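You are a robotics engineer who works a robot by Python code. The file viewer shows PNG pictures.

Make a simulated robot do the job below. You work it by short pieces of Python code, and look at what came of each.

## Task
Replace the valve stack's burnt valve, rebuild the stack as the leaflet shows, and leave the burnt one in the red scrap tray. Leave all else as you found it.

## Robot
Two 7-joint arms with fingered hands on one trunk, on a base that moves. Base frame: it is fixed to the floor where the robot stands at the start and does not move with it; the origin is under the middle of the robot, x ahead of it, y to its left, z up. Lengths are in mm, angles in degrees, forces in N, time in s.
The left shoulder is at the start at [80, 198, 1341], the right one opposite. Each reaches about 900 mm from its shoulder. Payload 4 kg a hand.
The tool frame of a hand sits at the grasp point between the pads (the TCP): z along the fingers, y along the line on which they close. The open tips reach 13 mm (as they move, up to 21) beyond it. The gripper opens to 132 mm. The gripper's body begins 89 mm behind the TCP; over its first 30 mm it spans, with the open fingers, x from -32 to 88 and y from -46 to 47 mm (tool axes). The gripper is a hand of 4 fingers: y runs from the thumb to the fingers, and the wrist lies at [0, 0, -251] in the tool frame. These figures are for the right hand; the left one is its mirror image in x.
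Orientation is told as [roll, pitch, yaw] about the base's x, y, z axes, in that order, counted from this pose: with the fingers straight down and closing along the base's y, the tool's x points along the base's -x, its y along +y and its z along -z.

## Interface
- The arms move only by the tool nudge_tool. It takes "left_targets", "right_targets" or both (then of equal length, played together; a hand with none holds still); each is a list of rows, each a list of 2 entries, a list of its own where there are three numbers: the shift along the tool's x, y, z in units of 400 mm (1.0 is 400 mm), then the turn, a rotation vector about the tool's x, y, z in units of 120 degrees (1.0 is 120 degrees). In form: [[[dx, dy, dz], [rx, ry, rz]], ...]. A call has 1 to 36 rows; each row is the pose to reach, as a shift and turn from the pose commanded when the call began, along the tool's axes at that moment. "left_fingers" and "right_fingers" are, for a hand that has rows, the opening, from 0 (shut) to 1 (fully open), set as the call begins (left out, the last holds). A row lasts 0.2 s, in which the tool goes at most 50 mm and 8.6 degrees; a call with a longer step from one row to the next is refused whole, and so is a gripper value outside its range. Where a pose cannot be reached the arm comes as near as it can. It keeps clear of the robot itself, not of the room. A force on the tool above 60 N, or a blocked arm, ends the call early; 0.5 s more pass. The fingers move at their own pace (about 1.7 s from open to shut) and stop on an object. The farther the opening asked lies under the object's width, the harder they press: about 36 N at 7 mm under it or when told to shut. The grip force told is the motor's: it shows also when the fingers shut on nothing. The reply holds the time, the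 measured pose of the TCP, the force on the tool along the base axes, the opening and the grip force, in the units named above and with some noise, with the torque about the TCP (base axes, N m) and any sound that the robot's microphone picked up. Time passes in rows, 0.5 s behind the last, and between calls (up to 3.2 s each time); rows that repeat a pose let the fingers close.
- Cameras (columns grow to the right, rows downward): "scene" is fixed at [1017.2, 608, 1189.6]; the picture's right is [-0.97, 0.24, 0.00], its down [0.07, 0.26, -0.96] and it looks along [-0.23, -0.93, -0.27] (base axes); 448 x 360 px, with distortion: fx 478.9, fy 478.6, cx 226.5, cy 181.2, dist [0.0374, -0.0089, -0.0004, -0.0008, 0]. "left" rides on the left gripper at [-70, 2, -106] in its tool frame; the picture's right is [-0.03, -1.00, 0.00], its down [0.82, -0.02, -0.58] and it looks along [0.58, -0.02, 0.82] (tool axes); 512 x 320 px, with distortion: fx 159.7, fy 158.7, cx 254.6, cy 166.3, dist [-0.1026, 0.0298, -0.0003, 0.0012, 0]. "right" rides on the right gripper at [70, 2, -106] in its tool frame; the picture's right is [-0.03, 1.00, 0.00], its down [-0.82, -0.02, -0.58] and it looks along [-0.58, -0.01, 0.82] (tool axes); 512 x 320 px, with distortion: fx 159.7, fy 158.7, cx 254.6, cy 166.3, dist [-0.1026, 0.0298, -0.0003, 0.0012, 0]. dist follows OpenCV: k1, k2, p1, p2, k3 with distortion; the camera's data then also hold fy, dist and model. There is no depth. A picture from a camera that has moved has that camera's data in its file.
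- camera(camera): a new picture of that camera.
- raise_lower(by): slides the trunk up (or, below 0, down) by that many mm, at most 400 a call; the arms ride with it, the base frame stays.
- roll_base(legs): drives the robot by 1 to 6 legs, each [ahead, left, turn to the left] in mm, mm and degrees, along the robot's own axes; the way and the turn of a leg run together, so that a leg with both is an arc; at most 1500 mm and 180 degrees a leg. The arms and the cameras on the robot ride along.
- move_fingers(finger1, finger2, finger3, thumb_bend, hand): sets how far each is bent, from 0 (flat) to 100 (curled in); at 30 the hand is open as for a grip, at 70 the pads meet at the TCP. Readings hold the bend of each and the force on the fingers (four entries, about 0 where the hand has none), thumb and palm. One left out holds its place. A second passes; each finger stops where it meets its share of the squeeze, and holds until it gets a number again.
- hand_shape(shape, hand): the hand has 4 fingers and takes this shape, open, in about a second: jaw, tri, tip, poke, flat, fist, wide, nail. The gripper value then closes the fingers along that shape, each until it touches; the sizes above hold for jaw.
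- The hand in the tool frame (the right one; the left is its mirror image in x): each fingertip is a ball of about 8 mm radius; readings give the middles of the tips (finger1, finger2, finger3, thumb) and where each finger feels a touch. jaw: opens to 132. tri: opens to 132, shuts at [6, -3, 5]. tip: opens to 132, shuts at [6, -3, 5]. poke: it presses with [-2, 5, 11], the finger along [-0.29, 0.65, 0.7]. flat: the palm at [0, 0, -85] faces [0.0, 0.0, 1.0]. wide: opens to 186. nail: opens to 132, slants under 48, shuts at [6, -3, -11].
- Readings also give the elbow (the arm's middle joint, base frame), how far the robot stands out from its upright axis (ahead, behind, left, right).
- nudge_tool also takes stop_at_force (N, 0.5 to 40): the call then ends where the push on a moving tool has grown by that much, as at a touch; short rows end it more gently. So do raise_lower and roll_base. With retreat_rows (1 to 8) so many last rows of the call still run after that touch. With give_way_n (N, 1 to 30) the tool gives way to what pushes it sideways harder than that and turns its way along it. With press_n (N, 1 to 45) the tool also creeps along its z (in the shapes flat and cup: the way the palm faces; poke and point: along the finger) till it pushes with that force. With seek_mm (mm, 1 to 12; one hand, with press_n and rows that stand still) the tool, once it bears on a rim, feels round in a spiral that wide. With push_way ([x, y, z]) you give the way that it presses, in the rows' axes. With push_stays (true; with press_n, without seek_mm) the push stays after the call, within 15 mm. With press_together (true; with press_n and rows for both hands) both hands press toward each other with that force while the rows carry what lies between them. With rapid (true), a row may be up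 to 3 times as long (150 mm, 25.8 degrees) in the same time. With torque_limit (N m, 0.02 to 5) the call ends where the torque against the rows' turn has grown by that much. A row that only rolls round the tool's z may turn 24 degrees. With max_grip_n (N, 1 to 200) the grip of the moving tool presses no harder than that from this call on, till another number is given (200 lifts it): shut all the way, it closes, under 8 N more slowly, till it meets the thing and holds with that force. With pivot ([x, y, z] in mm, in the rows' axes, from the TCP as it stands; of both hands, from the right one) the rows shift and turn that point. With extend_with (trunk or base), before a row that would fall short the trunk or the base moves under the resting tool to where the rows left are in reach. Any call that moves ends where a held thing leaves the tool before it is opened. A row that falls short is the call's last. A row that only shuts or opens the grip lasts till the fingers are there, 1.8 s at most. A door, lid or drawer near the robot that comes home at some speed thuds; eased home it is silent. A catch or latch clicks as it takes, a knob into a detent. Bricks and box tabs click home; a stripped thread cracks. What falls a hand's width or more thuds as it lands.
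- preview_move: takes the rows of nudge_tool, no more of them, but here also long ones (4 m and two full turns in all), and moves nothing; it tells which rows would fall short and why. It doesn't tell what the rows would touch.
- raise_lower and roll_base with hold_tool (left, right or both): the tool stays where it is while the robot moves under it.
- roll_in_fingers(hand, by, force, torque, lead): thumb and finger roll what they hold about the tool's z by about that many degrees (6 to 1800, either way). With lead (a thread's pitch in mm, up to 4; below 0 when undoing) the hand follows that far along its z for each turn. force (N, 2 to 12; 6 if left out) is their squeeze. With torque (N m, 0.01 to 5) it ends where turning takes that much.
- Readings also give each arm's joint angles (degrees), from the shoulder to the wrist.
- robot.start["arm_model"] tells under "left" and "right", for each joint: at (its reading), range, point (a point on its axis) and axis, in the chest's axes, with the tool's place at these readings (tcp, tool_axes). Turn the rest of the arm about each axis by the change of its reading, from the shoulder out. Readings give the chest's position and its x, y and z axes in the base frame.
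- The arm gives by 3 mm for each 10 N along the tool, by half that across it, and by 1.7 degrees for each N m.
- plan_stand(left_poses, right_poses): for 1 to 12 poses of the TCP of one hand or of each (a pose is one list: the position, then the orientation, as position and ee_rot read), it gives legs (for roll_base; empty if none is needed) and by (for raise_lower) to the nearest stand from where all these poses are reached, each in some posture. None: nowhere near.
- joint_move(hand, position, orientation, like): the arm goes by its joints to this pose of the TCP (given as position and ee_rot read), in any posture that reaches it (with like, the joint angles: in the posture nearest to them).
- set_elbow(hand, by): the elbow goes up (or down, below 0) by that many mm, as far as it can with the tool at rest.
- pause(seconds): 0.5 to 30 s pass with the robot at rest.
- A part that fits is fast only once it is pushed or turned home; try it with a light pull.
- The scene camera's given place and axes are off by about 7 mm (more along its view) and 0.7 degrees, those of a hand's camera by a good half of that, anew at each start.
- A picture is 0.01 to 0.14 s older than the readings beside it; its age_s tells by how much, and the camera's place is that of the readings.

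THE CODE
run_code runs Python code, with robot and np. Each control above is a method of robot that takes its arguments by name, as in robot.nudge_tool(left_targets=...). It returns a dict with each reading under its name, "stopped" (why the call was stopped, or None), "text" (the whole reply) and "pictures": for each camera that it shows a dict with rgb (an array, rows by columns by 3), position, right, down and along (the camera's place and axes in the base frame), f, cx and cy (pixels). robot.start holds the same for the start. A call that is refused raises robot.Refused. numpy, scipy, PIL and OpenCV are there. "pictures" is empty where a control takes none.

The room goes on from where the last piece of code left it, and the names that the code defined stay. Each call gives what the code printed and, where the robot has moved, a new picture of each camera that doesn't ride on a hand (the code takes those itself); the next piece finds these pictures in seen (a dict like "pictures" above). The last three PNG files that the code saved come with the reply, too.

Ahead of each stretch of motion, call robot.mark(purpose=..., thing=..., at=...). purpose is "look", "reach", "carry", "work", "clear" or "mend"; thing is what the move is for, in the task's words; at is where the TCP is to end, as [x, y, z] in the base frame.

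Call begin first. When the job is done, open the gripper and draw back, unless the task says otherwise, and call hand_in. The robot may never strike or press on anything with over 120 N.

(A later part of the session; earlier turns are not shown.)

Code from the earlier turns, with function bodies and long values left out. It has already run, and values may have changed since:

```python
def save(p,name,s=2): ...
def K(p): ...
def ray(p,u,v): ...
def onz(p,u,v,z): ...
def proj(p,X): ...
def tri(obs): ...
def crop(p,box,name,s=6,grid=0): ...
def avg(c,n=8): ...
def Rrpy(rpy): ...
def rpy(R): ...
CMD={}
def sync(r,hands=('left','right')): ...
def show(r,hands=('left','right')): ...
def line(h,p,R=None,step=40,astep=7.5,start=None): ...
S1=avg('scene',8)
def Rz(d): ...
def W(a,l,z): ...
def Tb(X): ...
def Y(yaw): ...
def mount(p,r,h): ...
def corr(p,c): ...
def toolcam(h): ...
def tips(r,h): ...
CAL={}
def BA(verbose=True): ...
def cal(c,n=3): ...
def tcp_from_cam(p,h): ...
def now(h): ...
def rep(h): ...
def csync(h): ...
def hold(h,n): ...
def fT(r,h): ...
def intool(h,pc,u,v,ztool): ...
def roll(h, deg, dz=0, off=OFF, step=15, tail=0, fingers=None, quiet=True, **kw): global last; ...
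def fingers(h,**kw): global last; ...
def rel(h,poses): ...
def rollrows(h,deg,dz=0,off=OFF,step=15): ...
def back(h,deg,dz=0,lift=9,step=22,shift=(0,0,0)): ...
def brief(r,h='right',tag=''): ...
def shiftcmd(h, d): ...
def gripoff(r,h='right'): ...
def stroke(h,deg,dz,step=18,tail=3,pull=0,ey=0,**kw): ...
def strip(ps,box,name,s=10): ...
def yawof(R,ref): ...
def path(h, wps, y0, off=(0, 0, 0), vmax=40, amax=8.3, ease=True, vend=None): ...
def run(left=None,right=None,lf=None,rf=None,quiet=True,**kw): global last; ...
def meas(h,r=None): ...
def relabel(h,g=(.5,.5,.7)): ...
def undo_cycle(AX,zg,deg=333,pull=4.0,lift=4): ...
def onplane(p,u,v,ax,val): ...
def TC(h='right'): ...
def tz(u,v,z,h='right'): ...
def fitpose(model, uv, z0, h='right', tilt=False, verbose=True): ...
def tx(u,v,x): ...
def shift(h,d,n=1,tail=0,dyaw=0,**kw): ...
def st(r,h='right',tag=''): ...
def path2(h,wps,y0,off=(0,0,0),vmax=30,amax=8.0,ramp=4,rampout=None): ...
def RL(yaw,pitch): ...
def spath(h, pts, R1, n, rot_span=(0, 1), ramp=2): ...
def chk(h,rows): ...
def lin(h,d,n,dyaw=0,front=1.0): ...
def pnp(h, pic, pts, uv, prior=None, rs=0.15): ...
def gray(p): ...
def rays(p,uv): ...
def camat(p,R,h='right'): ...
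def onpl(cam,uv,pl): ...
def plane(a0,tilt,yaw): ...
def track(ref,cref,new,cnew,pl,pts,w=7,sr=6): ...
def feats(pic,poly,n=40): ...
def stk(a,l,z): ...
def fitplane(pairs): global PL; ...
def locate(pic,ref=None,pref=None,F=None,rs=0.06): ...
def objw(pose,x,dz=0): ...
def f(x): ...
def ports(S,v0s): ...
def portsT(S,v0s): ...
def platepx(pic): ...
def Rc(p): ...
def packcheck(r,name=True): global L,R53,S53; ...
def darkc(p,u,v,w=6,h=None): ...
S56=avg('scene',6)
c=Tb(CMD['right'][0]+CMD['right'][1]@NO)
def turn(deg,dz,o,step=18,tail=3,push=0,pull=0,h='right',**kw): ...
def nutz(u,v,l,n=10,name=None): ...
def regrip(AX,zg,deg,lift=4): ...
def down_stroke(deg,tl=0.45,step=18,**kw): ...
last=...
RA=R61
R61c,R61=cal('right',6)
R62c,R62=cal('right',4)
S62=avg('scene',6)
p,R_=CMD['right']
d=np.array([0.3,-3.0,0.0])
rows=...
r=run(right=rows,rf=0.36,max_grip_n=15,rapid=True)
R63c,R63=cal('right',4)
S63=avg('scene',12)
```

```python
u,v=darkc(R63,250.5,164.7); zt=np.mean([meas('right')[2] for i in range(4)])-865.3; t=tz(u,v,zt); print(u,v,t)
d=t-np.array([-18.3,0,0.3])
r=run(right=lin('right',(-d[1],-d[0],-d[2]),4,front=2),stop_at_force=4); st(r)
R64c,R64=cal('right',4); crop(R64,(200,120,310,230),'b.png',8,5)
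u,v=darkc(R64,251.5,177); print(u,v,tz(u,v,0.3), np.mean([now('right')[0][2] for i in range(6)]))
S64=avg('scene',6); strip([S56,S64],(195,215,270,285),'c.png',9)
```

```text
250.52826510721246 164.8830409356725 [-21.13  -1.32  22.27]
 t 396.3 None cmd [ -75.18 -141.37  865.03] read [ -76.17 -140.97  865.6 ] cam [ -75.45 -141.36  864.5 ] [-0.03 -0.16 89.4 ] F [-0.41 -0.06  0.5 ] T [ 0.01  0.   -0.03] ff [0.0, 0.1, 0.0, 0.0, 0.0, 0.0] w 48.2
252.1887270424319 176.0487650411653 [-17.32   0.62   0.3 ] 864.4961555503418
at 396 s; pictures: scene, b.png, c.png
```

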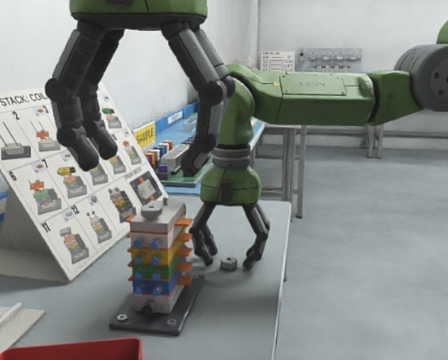

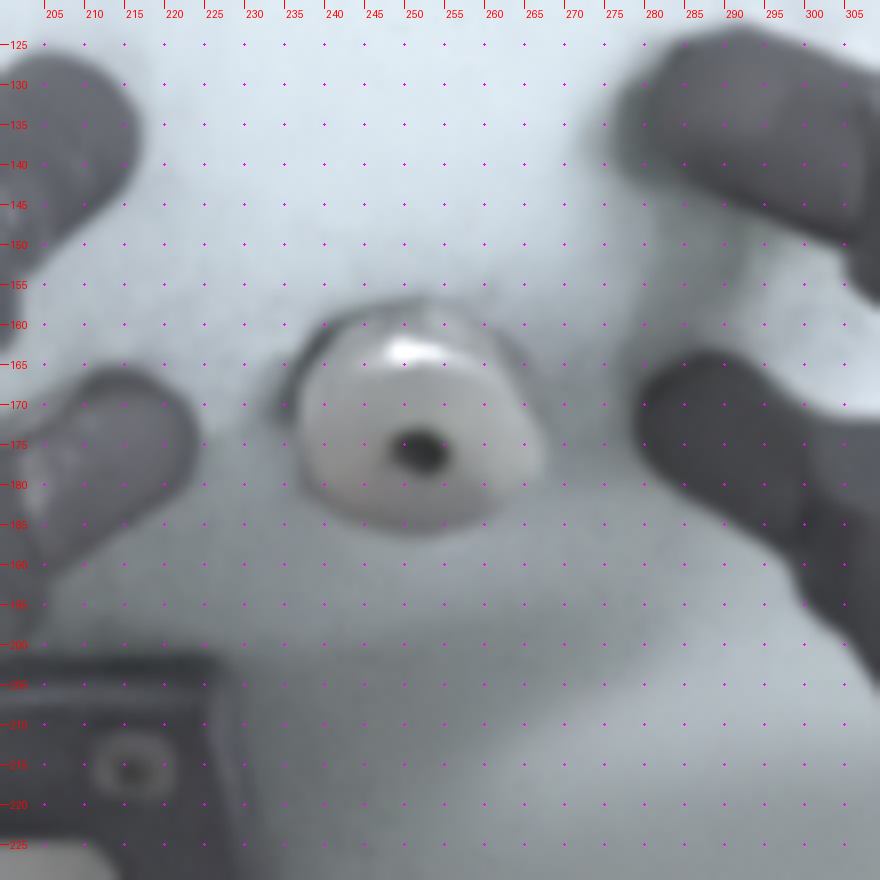

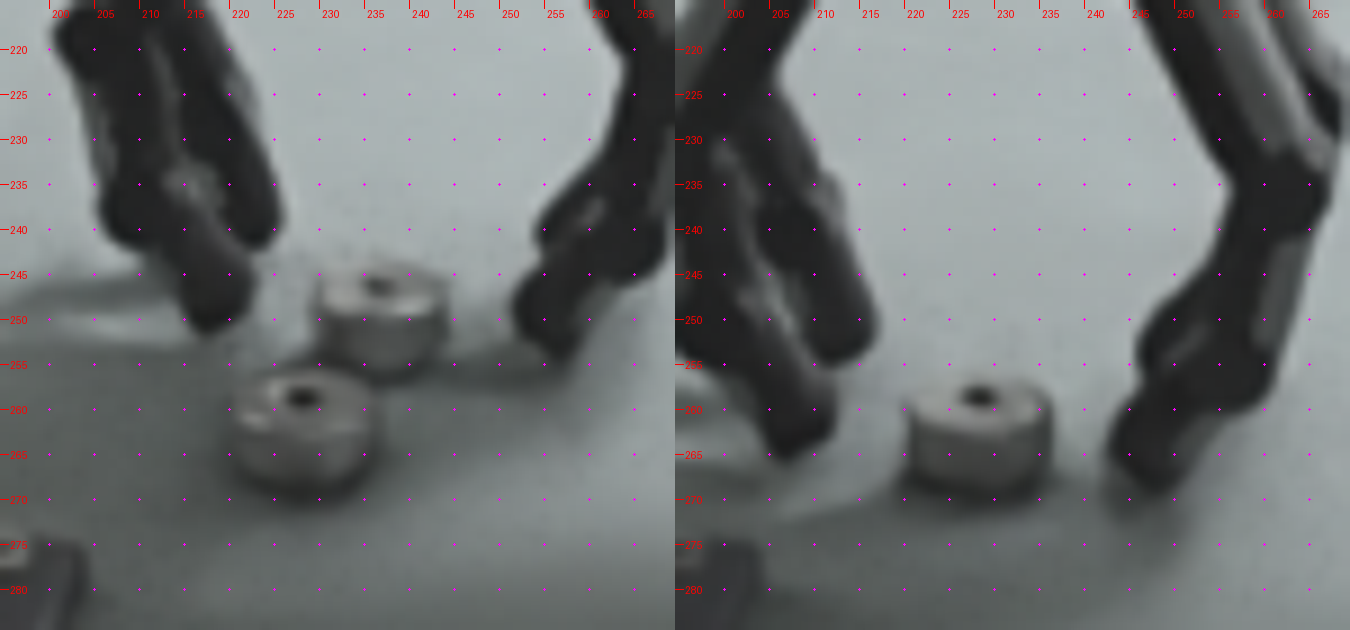

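```python
r=shift('right',(-0.3,-1.2,0.5),n=1,tail=5,rf=0,max_grip_n=15); st(r); print(r.get('right_touch'))
R65c,R65=cal('right',3); u,v=darkc(R65,251.5,177); zt=np.mean([meas('right')[2] for i in range(4)])-865.3; NO=tz(u,v,zt); print(u,v,NO)
assert min(r['right_finger forces'][1:3])>8 and abs(NO[0]+18.3)<2
robot.mark(purpose='carry',thing='second thumb nut',at=W(-2,-50.5,1002).tolist())
c=Tb(CMD['right'][0]+CMD['right'][1]@NO)
rows=path2('right',[(c[0],c[1],905,90),(-68,-116,985,90),(-35,-72,1028,90),(-4,-35,1030,90),(-1.8,-32,1017,90)],90,off=NO,vmax=36,ramp=2,rampout=3)
print(len(rows),chk('right',rows)); print(np.array([Tb(p) for p,R in rows]).round())
r=run(right=rows); st(r); print(r.get('right_touch'))
R66c,R66=cal('right',10); u,v=darkc(R66,252,177.5); NO=tz(u,v,zt); print(u,v,NO)
P66=locate(R66); print(Tb(P66[0]),rpy(P66[1]),P66[2:],'nut',Tb(P66[0]+P66[1]@NO))
for z in (15.3,25,35): print(z,proj(TC('right'),np.array([[NO[0],NO[1],z]])))
crop(R66,(222,135,284,205),'b.png',13,5)
S66=avg('scene',12); crop(S66,(135,165,200,225),'c.png',14,5)
```

```text
t 398.0 None cmd [ -75.48 -142.57  865.53] read [ -76.43 -141.4   866.  ] cam [ -75.48 -142.25  865.67] [-0.09 -0.14 89.55] F [ 0.14  0.   -0.2 ] T [-0.02  0.    0.05] ff [0.0, 0.4, 0.3, 0.1, 0.0, 0.1] w 15.2
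[None, [-18.5, 12.8, 4.5], [-18.0, -12.6, 4.5], None]
251.58478513356562 176.56329849012775 [-18.05   0.08   0.53]
Traceback (most recent call last):
  File "code136", line 4, in <module>
    assert min(r['right_finger forces'][1:3])>8 and abs(NO[0]+18.3)<2
           ^^^^^^^^^^^^^^^^^^^^^^^^^^^^^^^^^^^^^^^^^^^^^^^^^^^^^^^^^^
AssertionError
at 398 s; pictures: scene
```

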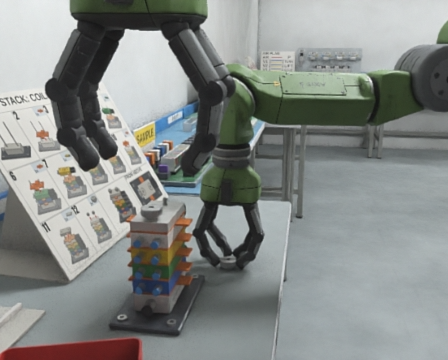

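```python
r=robot.pause(seconds=0.5); last=r; st(r); print(r.get('right_touch'))
R65c,R65=cal('right',3); u,v=darkc(R65,251.5,177); zt=np.mean([meas('right')[2] for i in range(4)])-865.3; NO=tz(u,v,zt); print(u,v,NO)
assert min(r['right_finger forces'][1:3])>8 and abs(NO[0]+18.3)<2
robot.mark(purpose='carry',thing='second thumb nut',at=W(-2,-50.5,1002).tolist())
c=Tb(CMD['right'][0]+CMD['right'][1]@NO)
rows=path2('right',[(c[0],c[1],905,90),(-68,-116,985,90),(-35,-72,1028,90),(-4,-35,1030,90),(-1.8,-32,1017,90)],90,off=NO,vmax=36,ramp=2,rampout=3)
print(len(rows),chk('right',rows)); print(np.array([Tb(p) for p,R in rows]).round())
r=run(right=rows); st(r); print(r.get('right_touch'))
R66c,R66=cal('right',10); u,v=darkc(R66,252,177.5); NO=tz(u,v,zt); print(u,v,NO)
P66=locate(R66); print(Tb(P66[0]),rpy(P66[1]),P66[2:],'nut',Tb(P66[0]+P66[1]@NO))
for z in (15.3,25,35): print(z,proj(TC('right'),np.array([[NO[0],NO[1],z]])))
crop(R66,(222,135,284,205),'b.png',13,5)
S66=avg('scene',12); crop(S66,(135,165,200,225),'c.png',14,5)
```

```text
t 399.0 None cmd [ -75.48 -142.57  865.53] read [ -76.43 -141.4   866.  ] cam [ -75.4  -142.23  865.45] [-0.08 -0.12 89.54] F [-0.    0.21 -0.42] T [ 0.02 -0.04 -0.04] ff [0.0, 13.2, 13.2, 0.0, 0.0, 0.1] w 5.1
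[None, [-20.3, 10.2, 4.3], [-17.6, -14.0, 5.3], None]
250.33867864015394 176.97690827453496 [-18.39  -0.98   0.43]
10 (np.float64(34.1), np.float64(0.0))
[[ -75. -143.  877.]
 [ -75. -143.  900.]
 [ -75. -142.  934.]
 [ -72. -138.  967.]
 [ -64. -128.  999.]
 [ -49. -108. 1021.]
 [ -29.  -82. 1029.]
 [ -12.  -62. 1030.]
 [  -4.  -52. 1026.]
 [  -3.  -50. 1017.]]
 t 401.4 None cmd [  -2.78  -50.39 1017.43] read [  -4.08  -51.81 1016.4 ] cam [  -3.24  -52.73 1016.52] [ 0.25 -0.1  89.93] F [ 0.52 -0.21 -0.8 ] T [0.03 0.01 0.04] ff [0.0, 13.6, 13.6, 0.0, 0.0, 0.0] w 5.1
[None, [-18.9, 10.9, 5.3], [-17.7, -14.2, 5.6], None]
250.07159904534606 177.16945107398567 [-18.59  -1.22   0.43]
[  -4.    -51.84 1016.22] [ 0.28 -0.12 66.79] (34, 0.1300296726972624) nut [  -2.72  -33.25 1015.82]
15.3 [[250.39 166.95]]
25 [[250.57 161.15]]
35 [[250.74 155.75]]
at 401 s; pictures: scene, b.png, c.png
```

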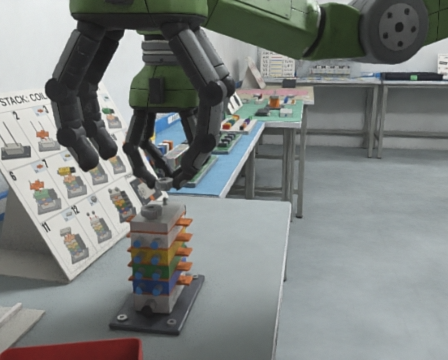

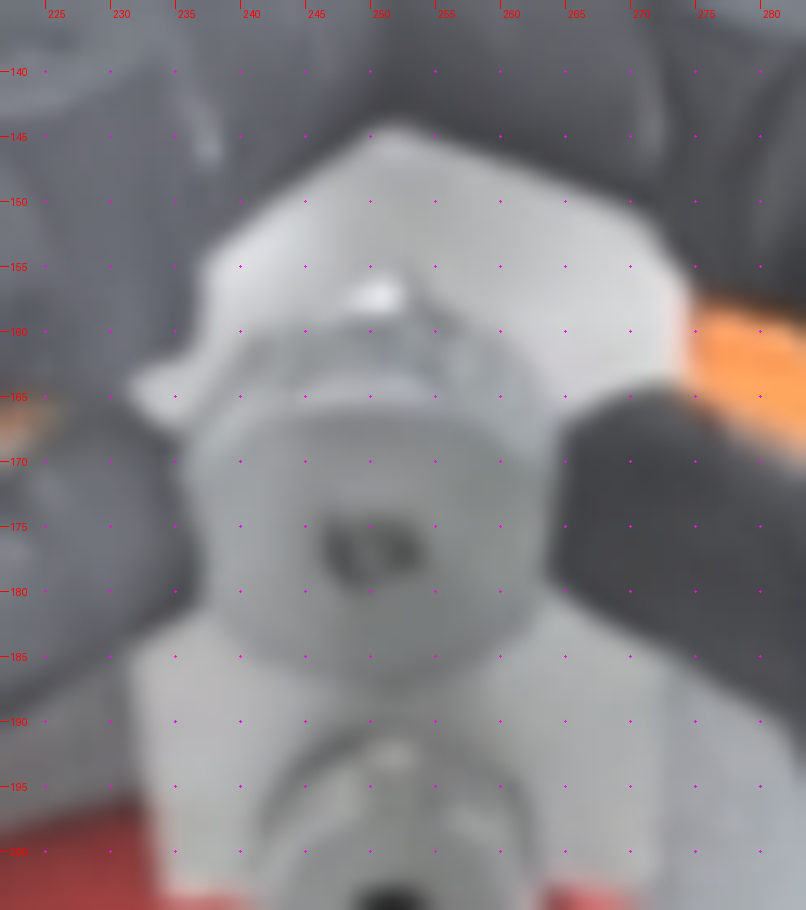

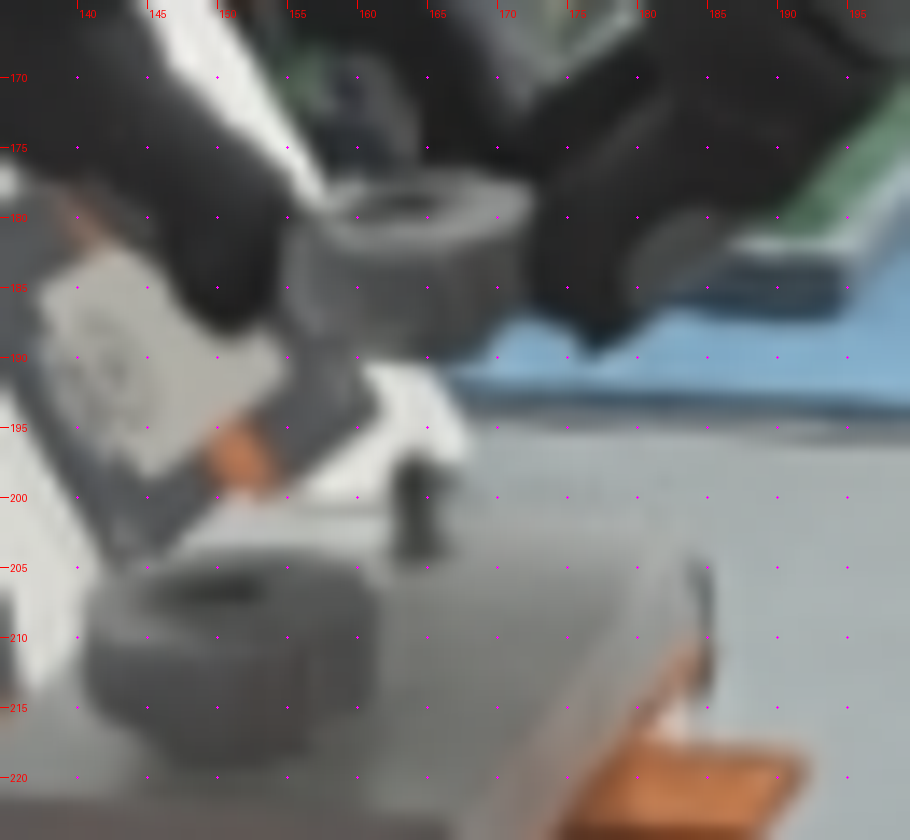

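```python
r=run(right=lin('right',(0.2,1.0,-16.5),8,front=4),stop_at_force=3); st(r); print(r.get('right_touch'))
R67c,R67=cal('right',4); crop(R67,(200,110,310,220),'b.png',7,5)
u,v=darkc(R67,250.5,177.3); NO=tz(u,v,0.3); print(u,v,NO)
P67=locate(R67); print(Tb(P67[0]),rpy(P67[1]),P67[2:],'nut',Tb(P67[0]+P67[1]@NO))
print(nutz(163.6,190.2,-32.2,name='c.png'), 'orig', onplane(corr(S1,CAL['scene']),*darkc(S1,163.7,193,3,1),1,-32.2))
```

```text
t 403.5 stopped in row 8 (right hand): the force on the tool changed by as much as was asked; the commanded pose now lies on the row's line, as far along as the tool got cmd [  -2.58  -49.39 1007.53] read [  -1.59  -52.06 1006.9 ] cam [  -1.2   -52.08 1008.08] [ 0.08 -0.15 90.01] F [ 0.95  0.08 -0.8 ] T [-0.03  0.02  0.  ] ff [0.1, 13.7, 13.7, 0.0, 0.1, 0.1] w 5.1
[None, [-19.2, 11.7, 4.1], [-18.8, -14.0, 5.3], None]
250.05215281989084 176.88781079442086 [-18.18  -1.21   0.3 ]
[  -2.45  -52.04 1006.79] [ 0.12 -0.19 66.85] (35, 0.13580564853456523) nut [  -1.2   -33.86 1006.55]
(array([169.78, 191.37]), array([ -10.06,  -32.2 , 1000.44])) orig [ -1.76 -32.2  997.74]
at 403 s; pictures: scene, b.png, c.png
```

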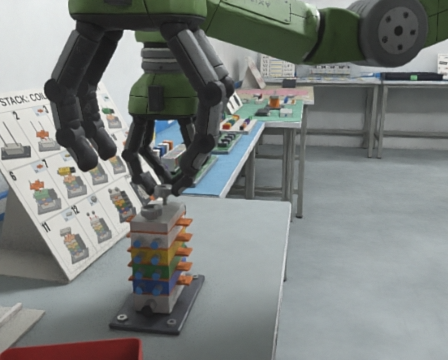

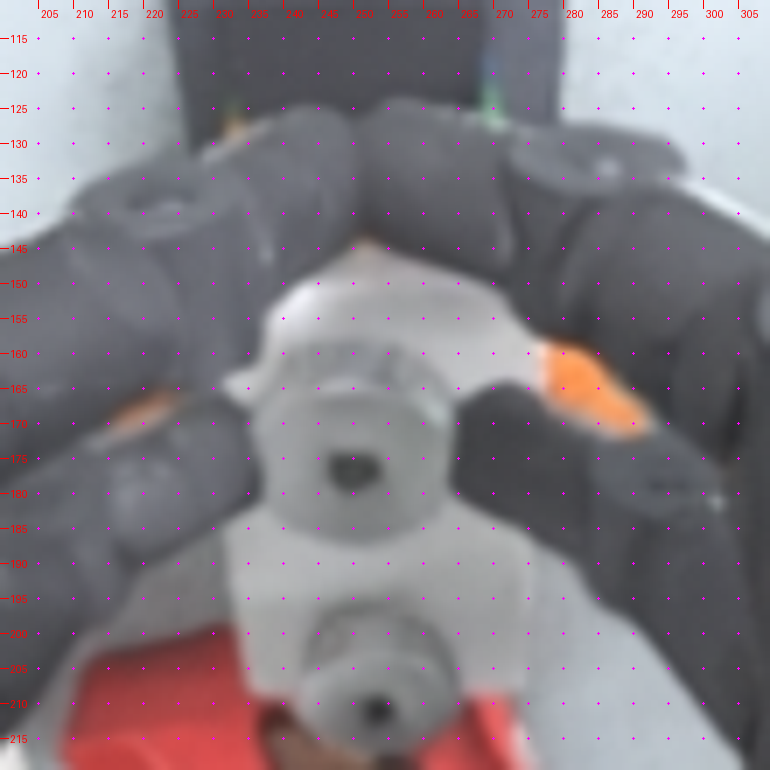

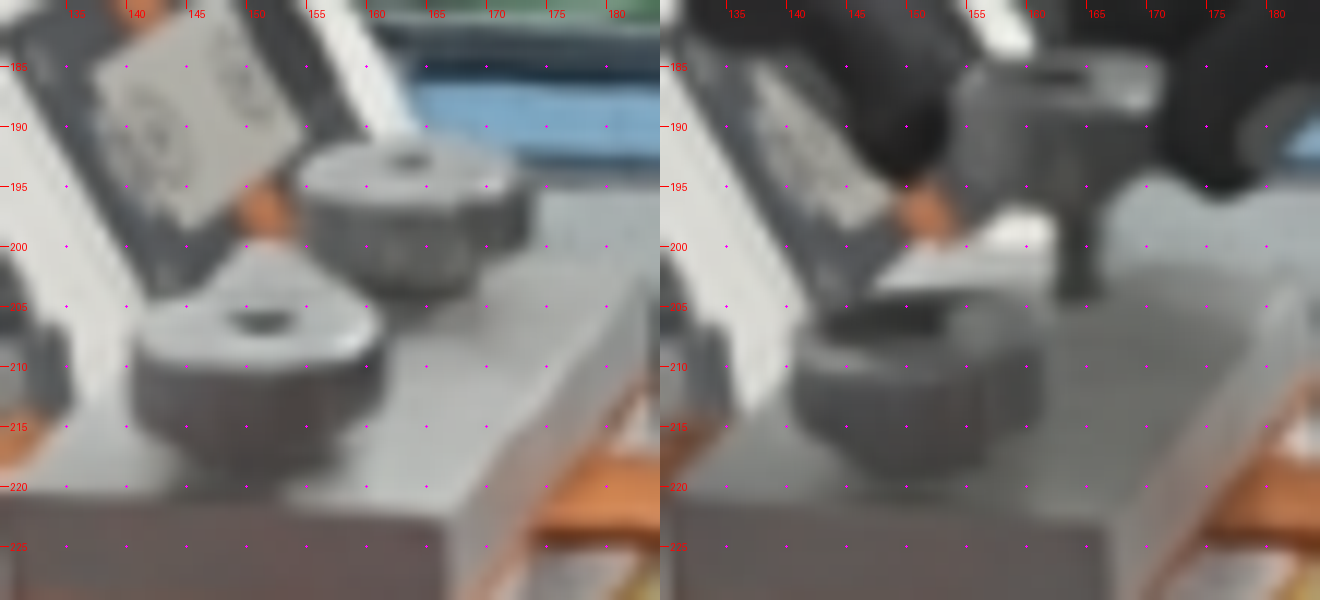

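```python
r=shift('right',(-1.3,1.4,0.2),n=2); st(r)
R67c,R67=cal('right',4); u,v=darkc(R67,250.5,177.3); NO=tz(u,v,0.3); print(u,v,NO)
P67=locate(R67); n=Tb(P67[0]+P67[1]@NO); print(Tb(P67[0]),rpy(P67[1]),P67[2:],'nut',n)
e=np.array([-2.4,-32.5])-n[:2]; print(e)
if np.linalg.norm(e)<1.5:
    r=run(right=lin('right',(e[0]*0.8,e[1]*0.8,-(n[2]-1001.2)-1.2),5,front=4),stop_at_force=3.5); st(r)
    R67c,R67=cal('right',4); u,v=darkc(R67,250.5,177.3); NO=tz(u,v,0.3); print(u,v,NO)
    P67=locate(R67); n=Tb(P67[0]+P67[1]@NO); print(Tb(P67[0]),rpy(P67[1]),P67[2:],'nut',n)
crop(R67,(200,110,310,220),'b.png',7,5); S67=avg('scene',10); strip([S1,S67],(130,180,185,230),'c.png',12)
```

```text
t 404.3 None cmd [  -3.88  -47.99 1007.73] read [  -3.68  -49.69 1008.5 ] cam [  -3.98  -50.28 1008.64] [ 0.03 -0.2  89.98] F [-1.05  0.42  0.3 ] T [ 0.01 -0.02  0.01] ff [0.0, 13.7, 13.7, 0.0, 0.1, 0.1] w 5.1
250.2263719512195 176.98856707317074 [-18.29  -1.07   0.3 ]
[  -4.85  -50.12 1009.14] [ 0.07 -0.23 66.84] (35, 0.13377436796308576) nut [  -3.73  -31.84 1008.91]
[ 1.33 -0.66]
 t 405.7 None cmd [ -2.82 -48.52 998.82] read [  -1.84  -49.67 1002.1 ] cam [  -1.71  -50.25 1001.14] [ 0.11 -0.2  89.95] F [-1.61  0.73  1.5 ] T [ 0.   -0.01  0.04] ff [0.1, 14.6, 13.4, 0.0, 0.1, 0.0] w 5.2
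250.68228498074456 176.99679075738126 [-18.31  -0.69   0.3 ]
[  -3.3   -49.68 1001.09] [ 0.15 -0.23 66.81] (35, 0.14241304273687241) nut [  -2.56  -31.37 1000.86]
at 406 s; pictures: scene, b.png, c.png
```

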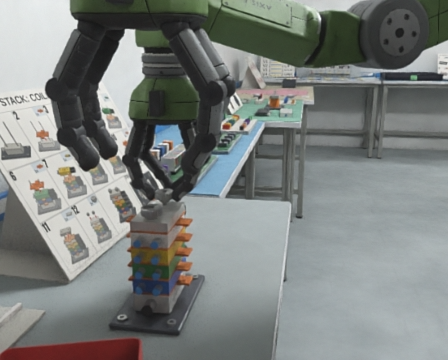

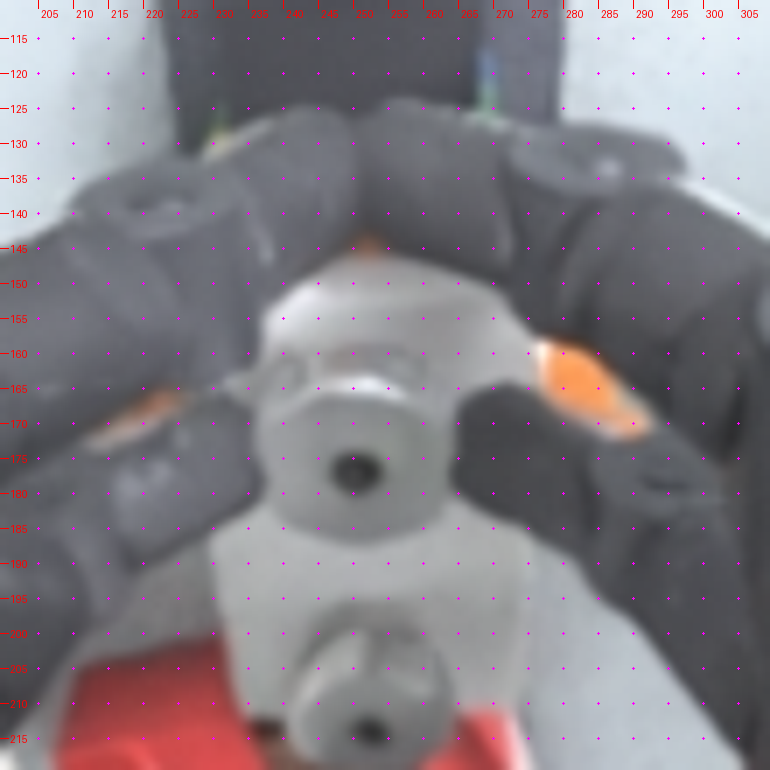

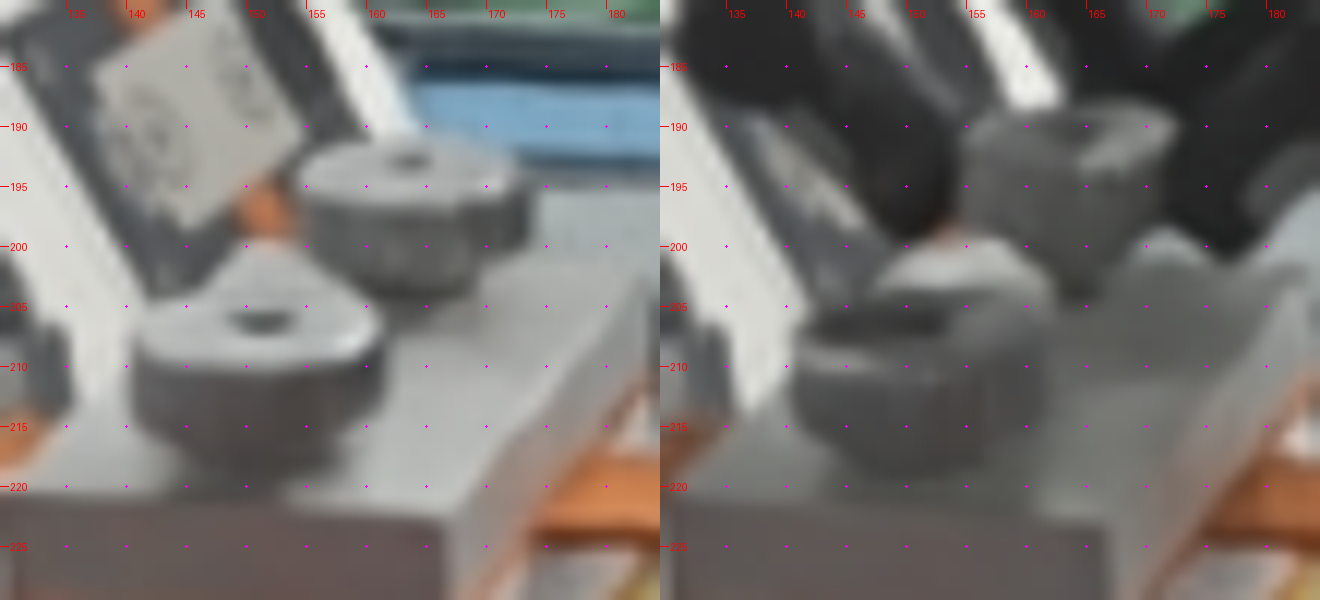

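```python
robot.mark(purpose='work',thing='thumb nut on the right rod',at=W(-2,-50,997.5).tolist())
r=fingers('right',finger1=26,thumb_bend=26); brief(r,tag='wide'); print(r['right_fingertips'])
if min(r['right_finger forces'][1:3])>3 and not r['stopped']:
    r=turn(-192,-0.53,(-18.3,-0.7,0),step=14,push=0.0,torque_limit=0.45,max_grip_n=40); brief(r,tag='stroke')
R68c,R68=cal('right',4); crop(R68,(200,110,310,220),'b.png',7,5); print(darkc(R68,251,177))
S68=avg('scene',10); strip([S1,S68],(120,170,200,230),'c.png',9)
```

```text
wide t 407.0 None cmd [ -2.82 -30.32 998.82] meas [  -1.3   -32.   1001.42] yaw 89.9 F [-0.62  0.34  1.47] T [0.01, -0.04, 0.0] ff [0.0, 6.1, 6.0, 0.0] touch [None, [-18.7, 11.7, 5.4], [-17.9, -13.2, 4.7], None] []
[[18.5, 30.9, 10.2], [-17.9, 18.2, 5.5], [-17.8, -19.2, 5.3], [17.9, -49.2, 8.8]]
stroke t 410.8 None cmd [ -1.41 -30.26 998.29] meas [ -0.75 -30.59 999.97] yaw -102.7 F [-0.9  -1.65  2.8 ] T [-0.03, 0.03, 0.0] ff [0.0, 6.6, 6.9, 0.0] touch [None, [-19.6, 11.9, 4.9], [-17.8, -13.3, 5.2], None] []
(251.41565533980582, 177.9368932038835)
at 411 s; pictures: scene, b.png, c.png
```

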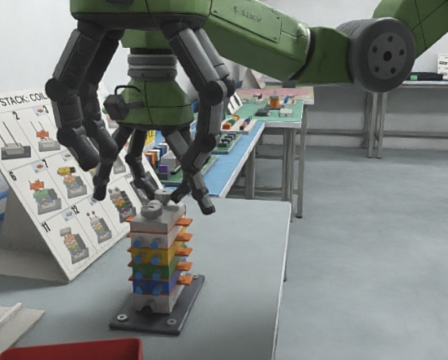

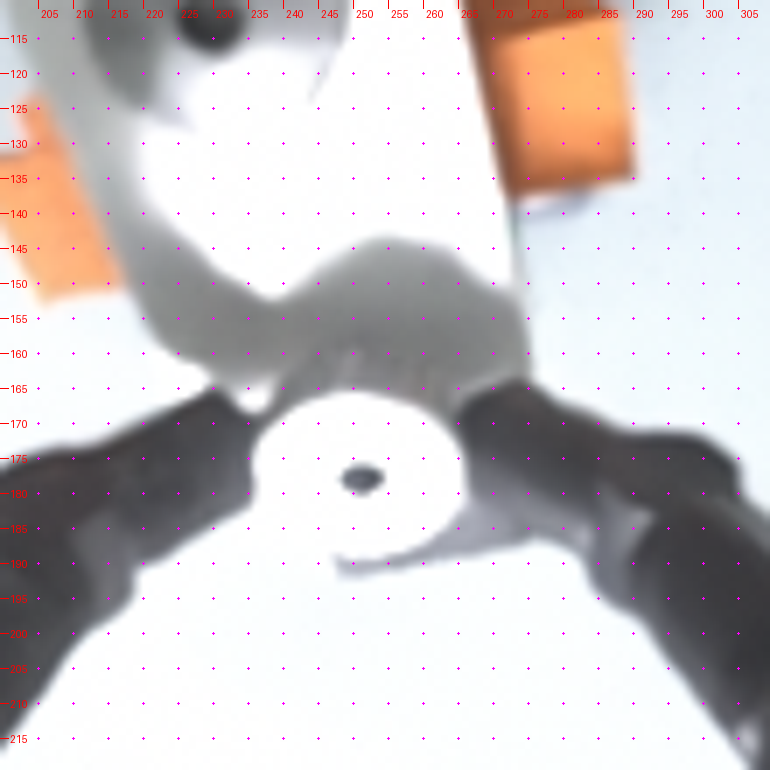

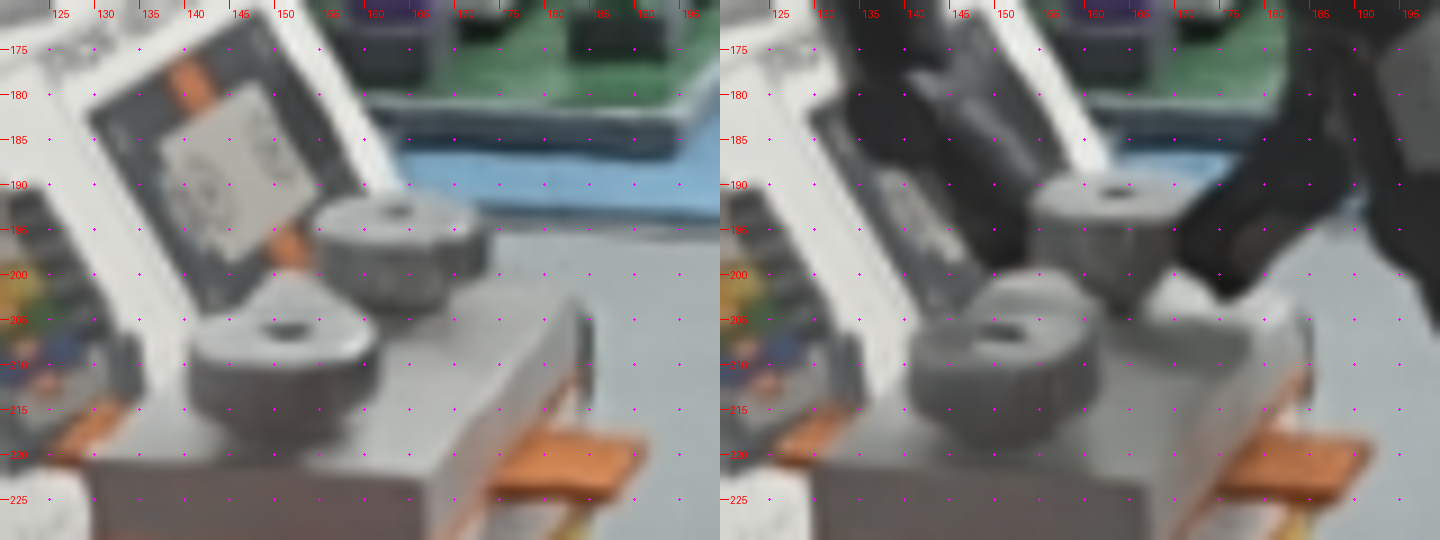

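```python
def nutzR(vg,n=10,name=None):
    S=avg('scene',n); Sc=corr(S,CAL['scene']); q=darkc(S,163.6,vg,3,1)
    if name: strip([S1,S],(130,180,185,230),name,12)
    return np.round(q,2),onplane(Sc,*q,1,-32.2)
def centre_check(ztop):
    Rr=avg('right',3); u,v=darkc(Rr,251.5,177.0); z=np.mean([meas('right')[2] for i in range(4)]); t=tz(u,v,z-ztop)
    print('  hole',round(u,1),round(v,1),'tool',t); return t,Rr
AXR=W(-2.2,-32.0,0); ztop=1000.5; degs=192
print(nutzR(191))
for k in range(2):
    r=regrip(AXR,ztop-0.3,335,lift=9); brief(r,tag='back')
    t,Rr=centre_check(ztop); crop(Rr,(200,120,310,220),'b.png',7,5)
    print(nutzR(193-(ztop-997.6)*0.7,name='c.png'))
    if r['stopped'] or abs(t[0]+18.3)>2.5 or abs(t[1])>2.5 or not -2.6<t[2]<1.6: print('CHECK'); break
    r=down_stroke(335,tl=0.25); ztop-=335/360; degs+=335
    if r['stopped']: break
print(degs,ztop)
```

```text
(array([163.8, 191. ]), array([  -1.76,  -32.2 , 1000.57]))
back t 416.0 None cmd [  -2.2  -32.  1000.2] meas [  -1.32  -32.59 1002.64] yaw -127.0 F [ 0.34 -0.29 -0.3 ] T [0.0, 0.02, 0.01] ff [0.0, 0.1, 0.0, 0.0] touch None []
  hole 251.7 175.3 tool [-16.95   0.22   0.93]
(array([166.62, 191.  ]), array([  -5.69,  -32.2 , 1000.76]))
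hole 251.7 175.2 ey 0.3 ff [10.2, 10.1] [None, [-17.6, 13.5, 4.7], [-18.0, -12.2, 5.3], None]
stroke t 421.7 None cmd [ -2.27 -32.05 999.27] meas [  -1.35  -31.99 1000.24] yaw -102.2 F [0.19 1.11 1.32] T [-0.01, -0.02, 0.06] ff [0.1, 12.3, 10.9, 0.0] touch [None, [-18.5, 13.3, 4.1], [-18.1, -12.0, 4.1], None] []
back t 426.9 None cmd [ -2.2  -32.   999.27] meas [ -1.59 -32.39 999.46] yaw -126.9 F [-0.66 -0.5  -0.5 ] T [-0.03, -0.01, 0.02] ff [0.0, 0.0, 0.0, 0.0] touch None []
  hole 251.2 176.4 tool [-17.8   -0.23   0.48]
(array([166.29, 191.82]), array([ -5.19, -32.2 , 999.57]))
hole 251.2 176.4 ey -0.2 ff [9.9, 10.2] [None, [-17.8, 12.4, 4.9], [-18.6, -13.2, 4.9], None]
stroke t 432.6 None cmd [ -2.21 -31.92 998.34] meas [  -1.65  -31.97 1000.86] yaw -102.5 F [ 1.08  3.68 -0.06] T [0.05, -0.04, 0.04] ff [0.0, 10.7, 11.0, 0.0] touch [None, [-18.0, 14.1, 4.9], [-18.4, -11.1, 4.7], None] []
862 998.6388888888889
at 433 s; pictures: scene, b.png, c.png
```

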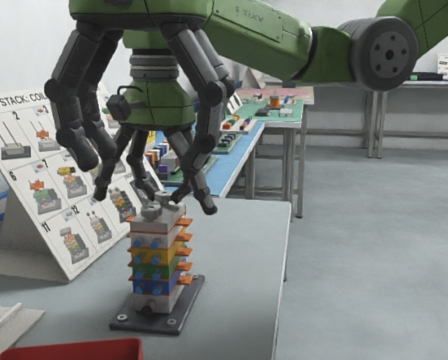

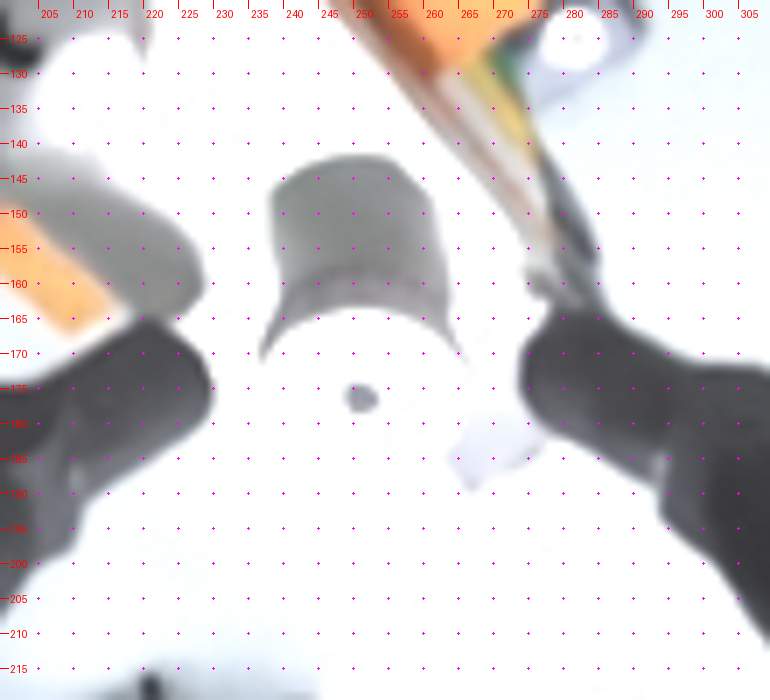

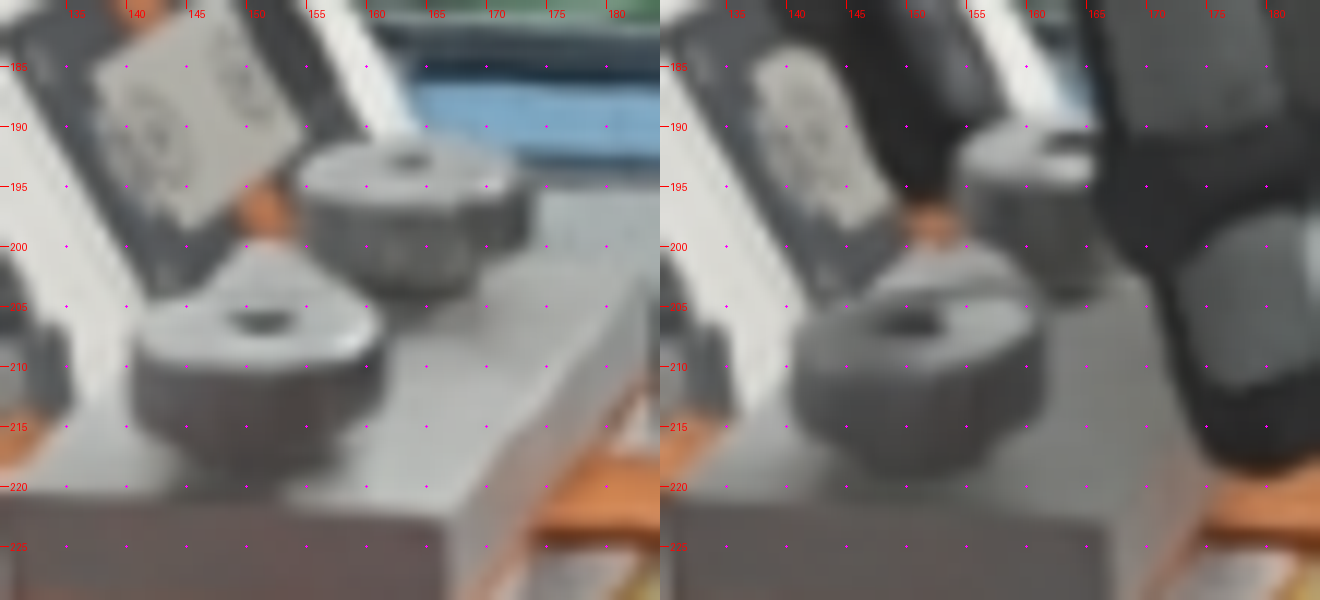

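```python
for i in range(3): print(nutzR(192.3,n=12,name='c.png'))
print([darkc(S,163.6,193,3,1) for S in (S1,)])
```

```text
(array([164.06, 192.  ]), array([ -2.07, -32.2 , 999.17]))
(array([164.04, 192.  ]), array([ -2.04, -32.2 , 999.17]))
(array([164.05, 192.  ]), array([ -2.06, -32.2 , 999.17]))
[(163.87387387387386, 193.0)]
at 433 s; pictures: c.png
```

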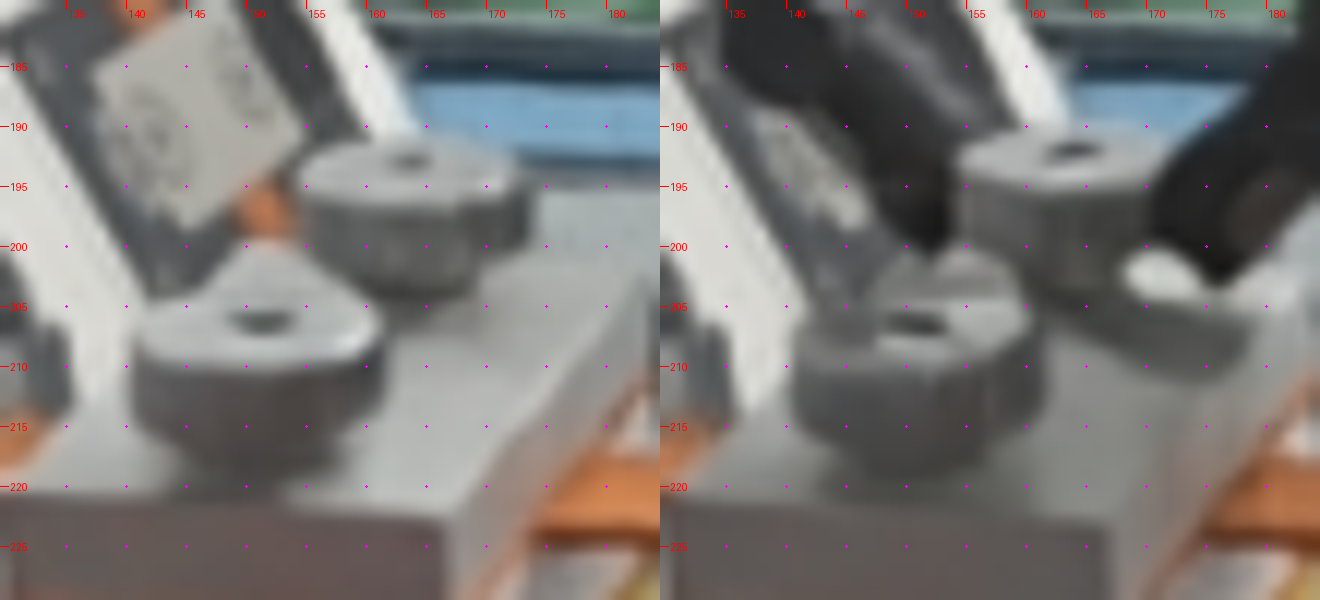

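```python
def edgev(S,u0,u1,v0,v1):
    g=gray(S).astype(float)[v0:v1+1,u0:u1+1].mean(1); d=np.clip(g[:-1]-g[1:],0,None); d=np.clip(d-0.15*d.max(),0,None)
    return float((d*(np.arange(len(d))+v0+.5)).sum()/d.sum())
Sx=avg('scene',12); print('edge now',edgev(Sx,159,167,193,199),'orig',edgev(S1,159,167,194,200),'left orig',edgev(S1,146,155,208,213),'left now',edgev(S63,146,155,208,213))
ztop=998.8
r=regrip(AXR,ztop-0.7,335,lift=9); brief(r,tag='back')
t,Rr=centre_check(ztop); crop(Rr,(200,120,310,220),'b.png',7,5)
if r['stopped'] or abs(t[0]+18.3)>2.5 or abs(t[1])>2.5 or not -2.6<t[2]<1.8: print('CHECK')
else:
    r=down_stroke(335,tl=0.25); ztop-=335/360; degs+=335
    Sx=avg('scene',12); print('edge now',edgev(Sx,159,167,194,200)); strip([S1,Sx],(130,180,185,230),'c.png',12)
```

```text
edge now 195.10185185185185 orig 196.6344372489548 left orig 210.08846201666043 left now 210.326218360408
back t 437.8 None cmd [ -2.2 -32.  998.1] meas [ -1.67 -35.42 999.61] yaw -127.0 F [-0.4 -0.6 -0.1] T [0.02, -0.02, 0.0] ff [0.0, 0.0, 0.0, 0.0] touch None []
  hole 250.8 174.2 tool [-15.87  -0.5    1.03]
hole 250.8 174.2 ey -0.6 ff [10.3, 10.5] [None, [-18.2, 11.4, 5.2], [-18.4, -12.6, 5.0], None]
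stroke t 443.4 None cmd [ -2.17 -31.84 997.17] meas [ -2.38 -32.61 997.53] yaw -102.4 F [-0.18 -1.24  0.53] T [0.01, -0.04, 0.07] ff [0.0, 11.5, 11.1, 0.0] touch [None, [-18.1, 13.4, 5.4], [-18.6, -12.9, 5.0], None] []
edge now 195.97163031143614
at 443 s; pictures: scene, b.png, c.png
```

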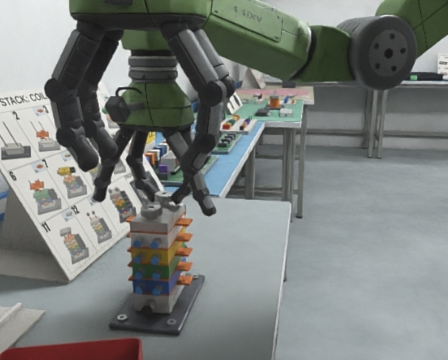

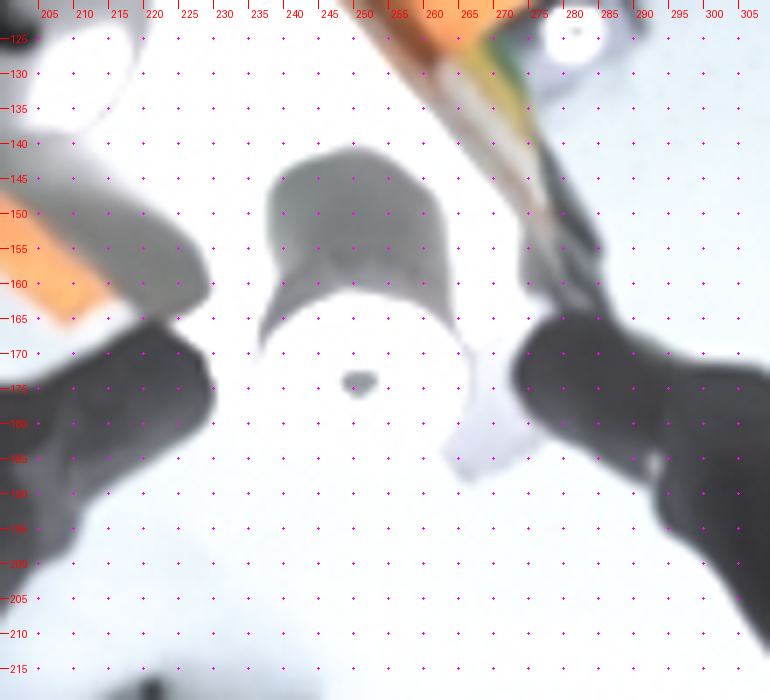

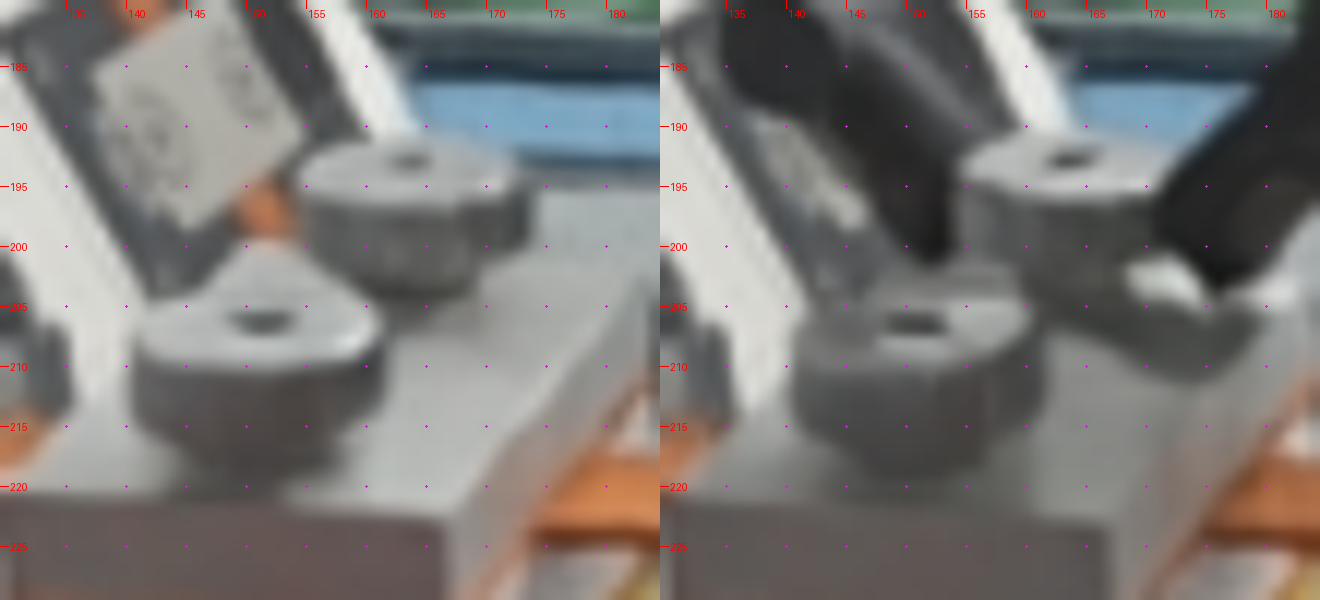

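```python
ztop=998.3
r=regrip(W(-2.0,-31.4,0),997.5,335,lift=9); brief(r,tag='back')
t,Rr=centre_check(ztop); crop(Rr,(200,120,310,220),'b.png',7,5)
if r['stopped'] or abs(t[0]+18.3)>2.5 or abs(t[1])>2.5 or not -2.6<t[2]<1.8: print('CHECK')
else:
    r=down_stroke(335,tl=0.15,step=14); ztop-=335/360; degs+=335
    Sx=avg('scene',12); print('edge now',edgev(Sx,159,167,194,200)); strip([S1,Sx],(130,180,185,230),'c.png',12)
```

```text
back t 448.6 None cmd [ -2.  -31.4 997.5] meas [ -0.63 -32.14 998.62] yaw -126.8 F [ 0.01 -0.54  0.3 ] T [-0.01, 0.01, 0.0] ff [0.0, 0.1, 0.1, 0.0] touch None []
  hole 251.3 176.2 tool [-18.12  -0.19   1.08]
hole 251.3 176.2 ey 0.0 ff [9.7, 10.3] [None, [-17.7, 12.6, 6.3], [-18.5, -12.7, 5.0], None]
stroke t 456.2 None cmd [ -2.03 -31.37 996.57] meas [ -1.64 -31.54 998.27] yaw -102.1 F [ 0.5   1.6  -0.12] T [0.01, -0.05, 0.11] ff [0.1, 11.2, 10.3, 0.1] touch [None, [-18.6, 13.0, 5.9], [-18.2, -11.8, 4.8], None] []
edge now 196.61537920360206
at 456 s; pictures: scene, b.png, c.png
```

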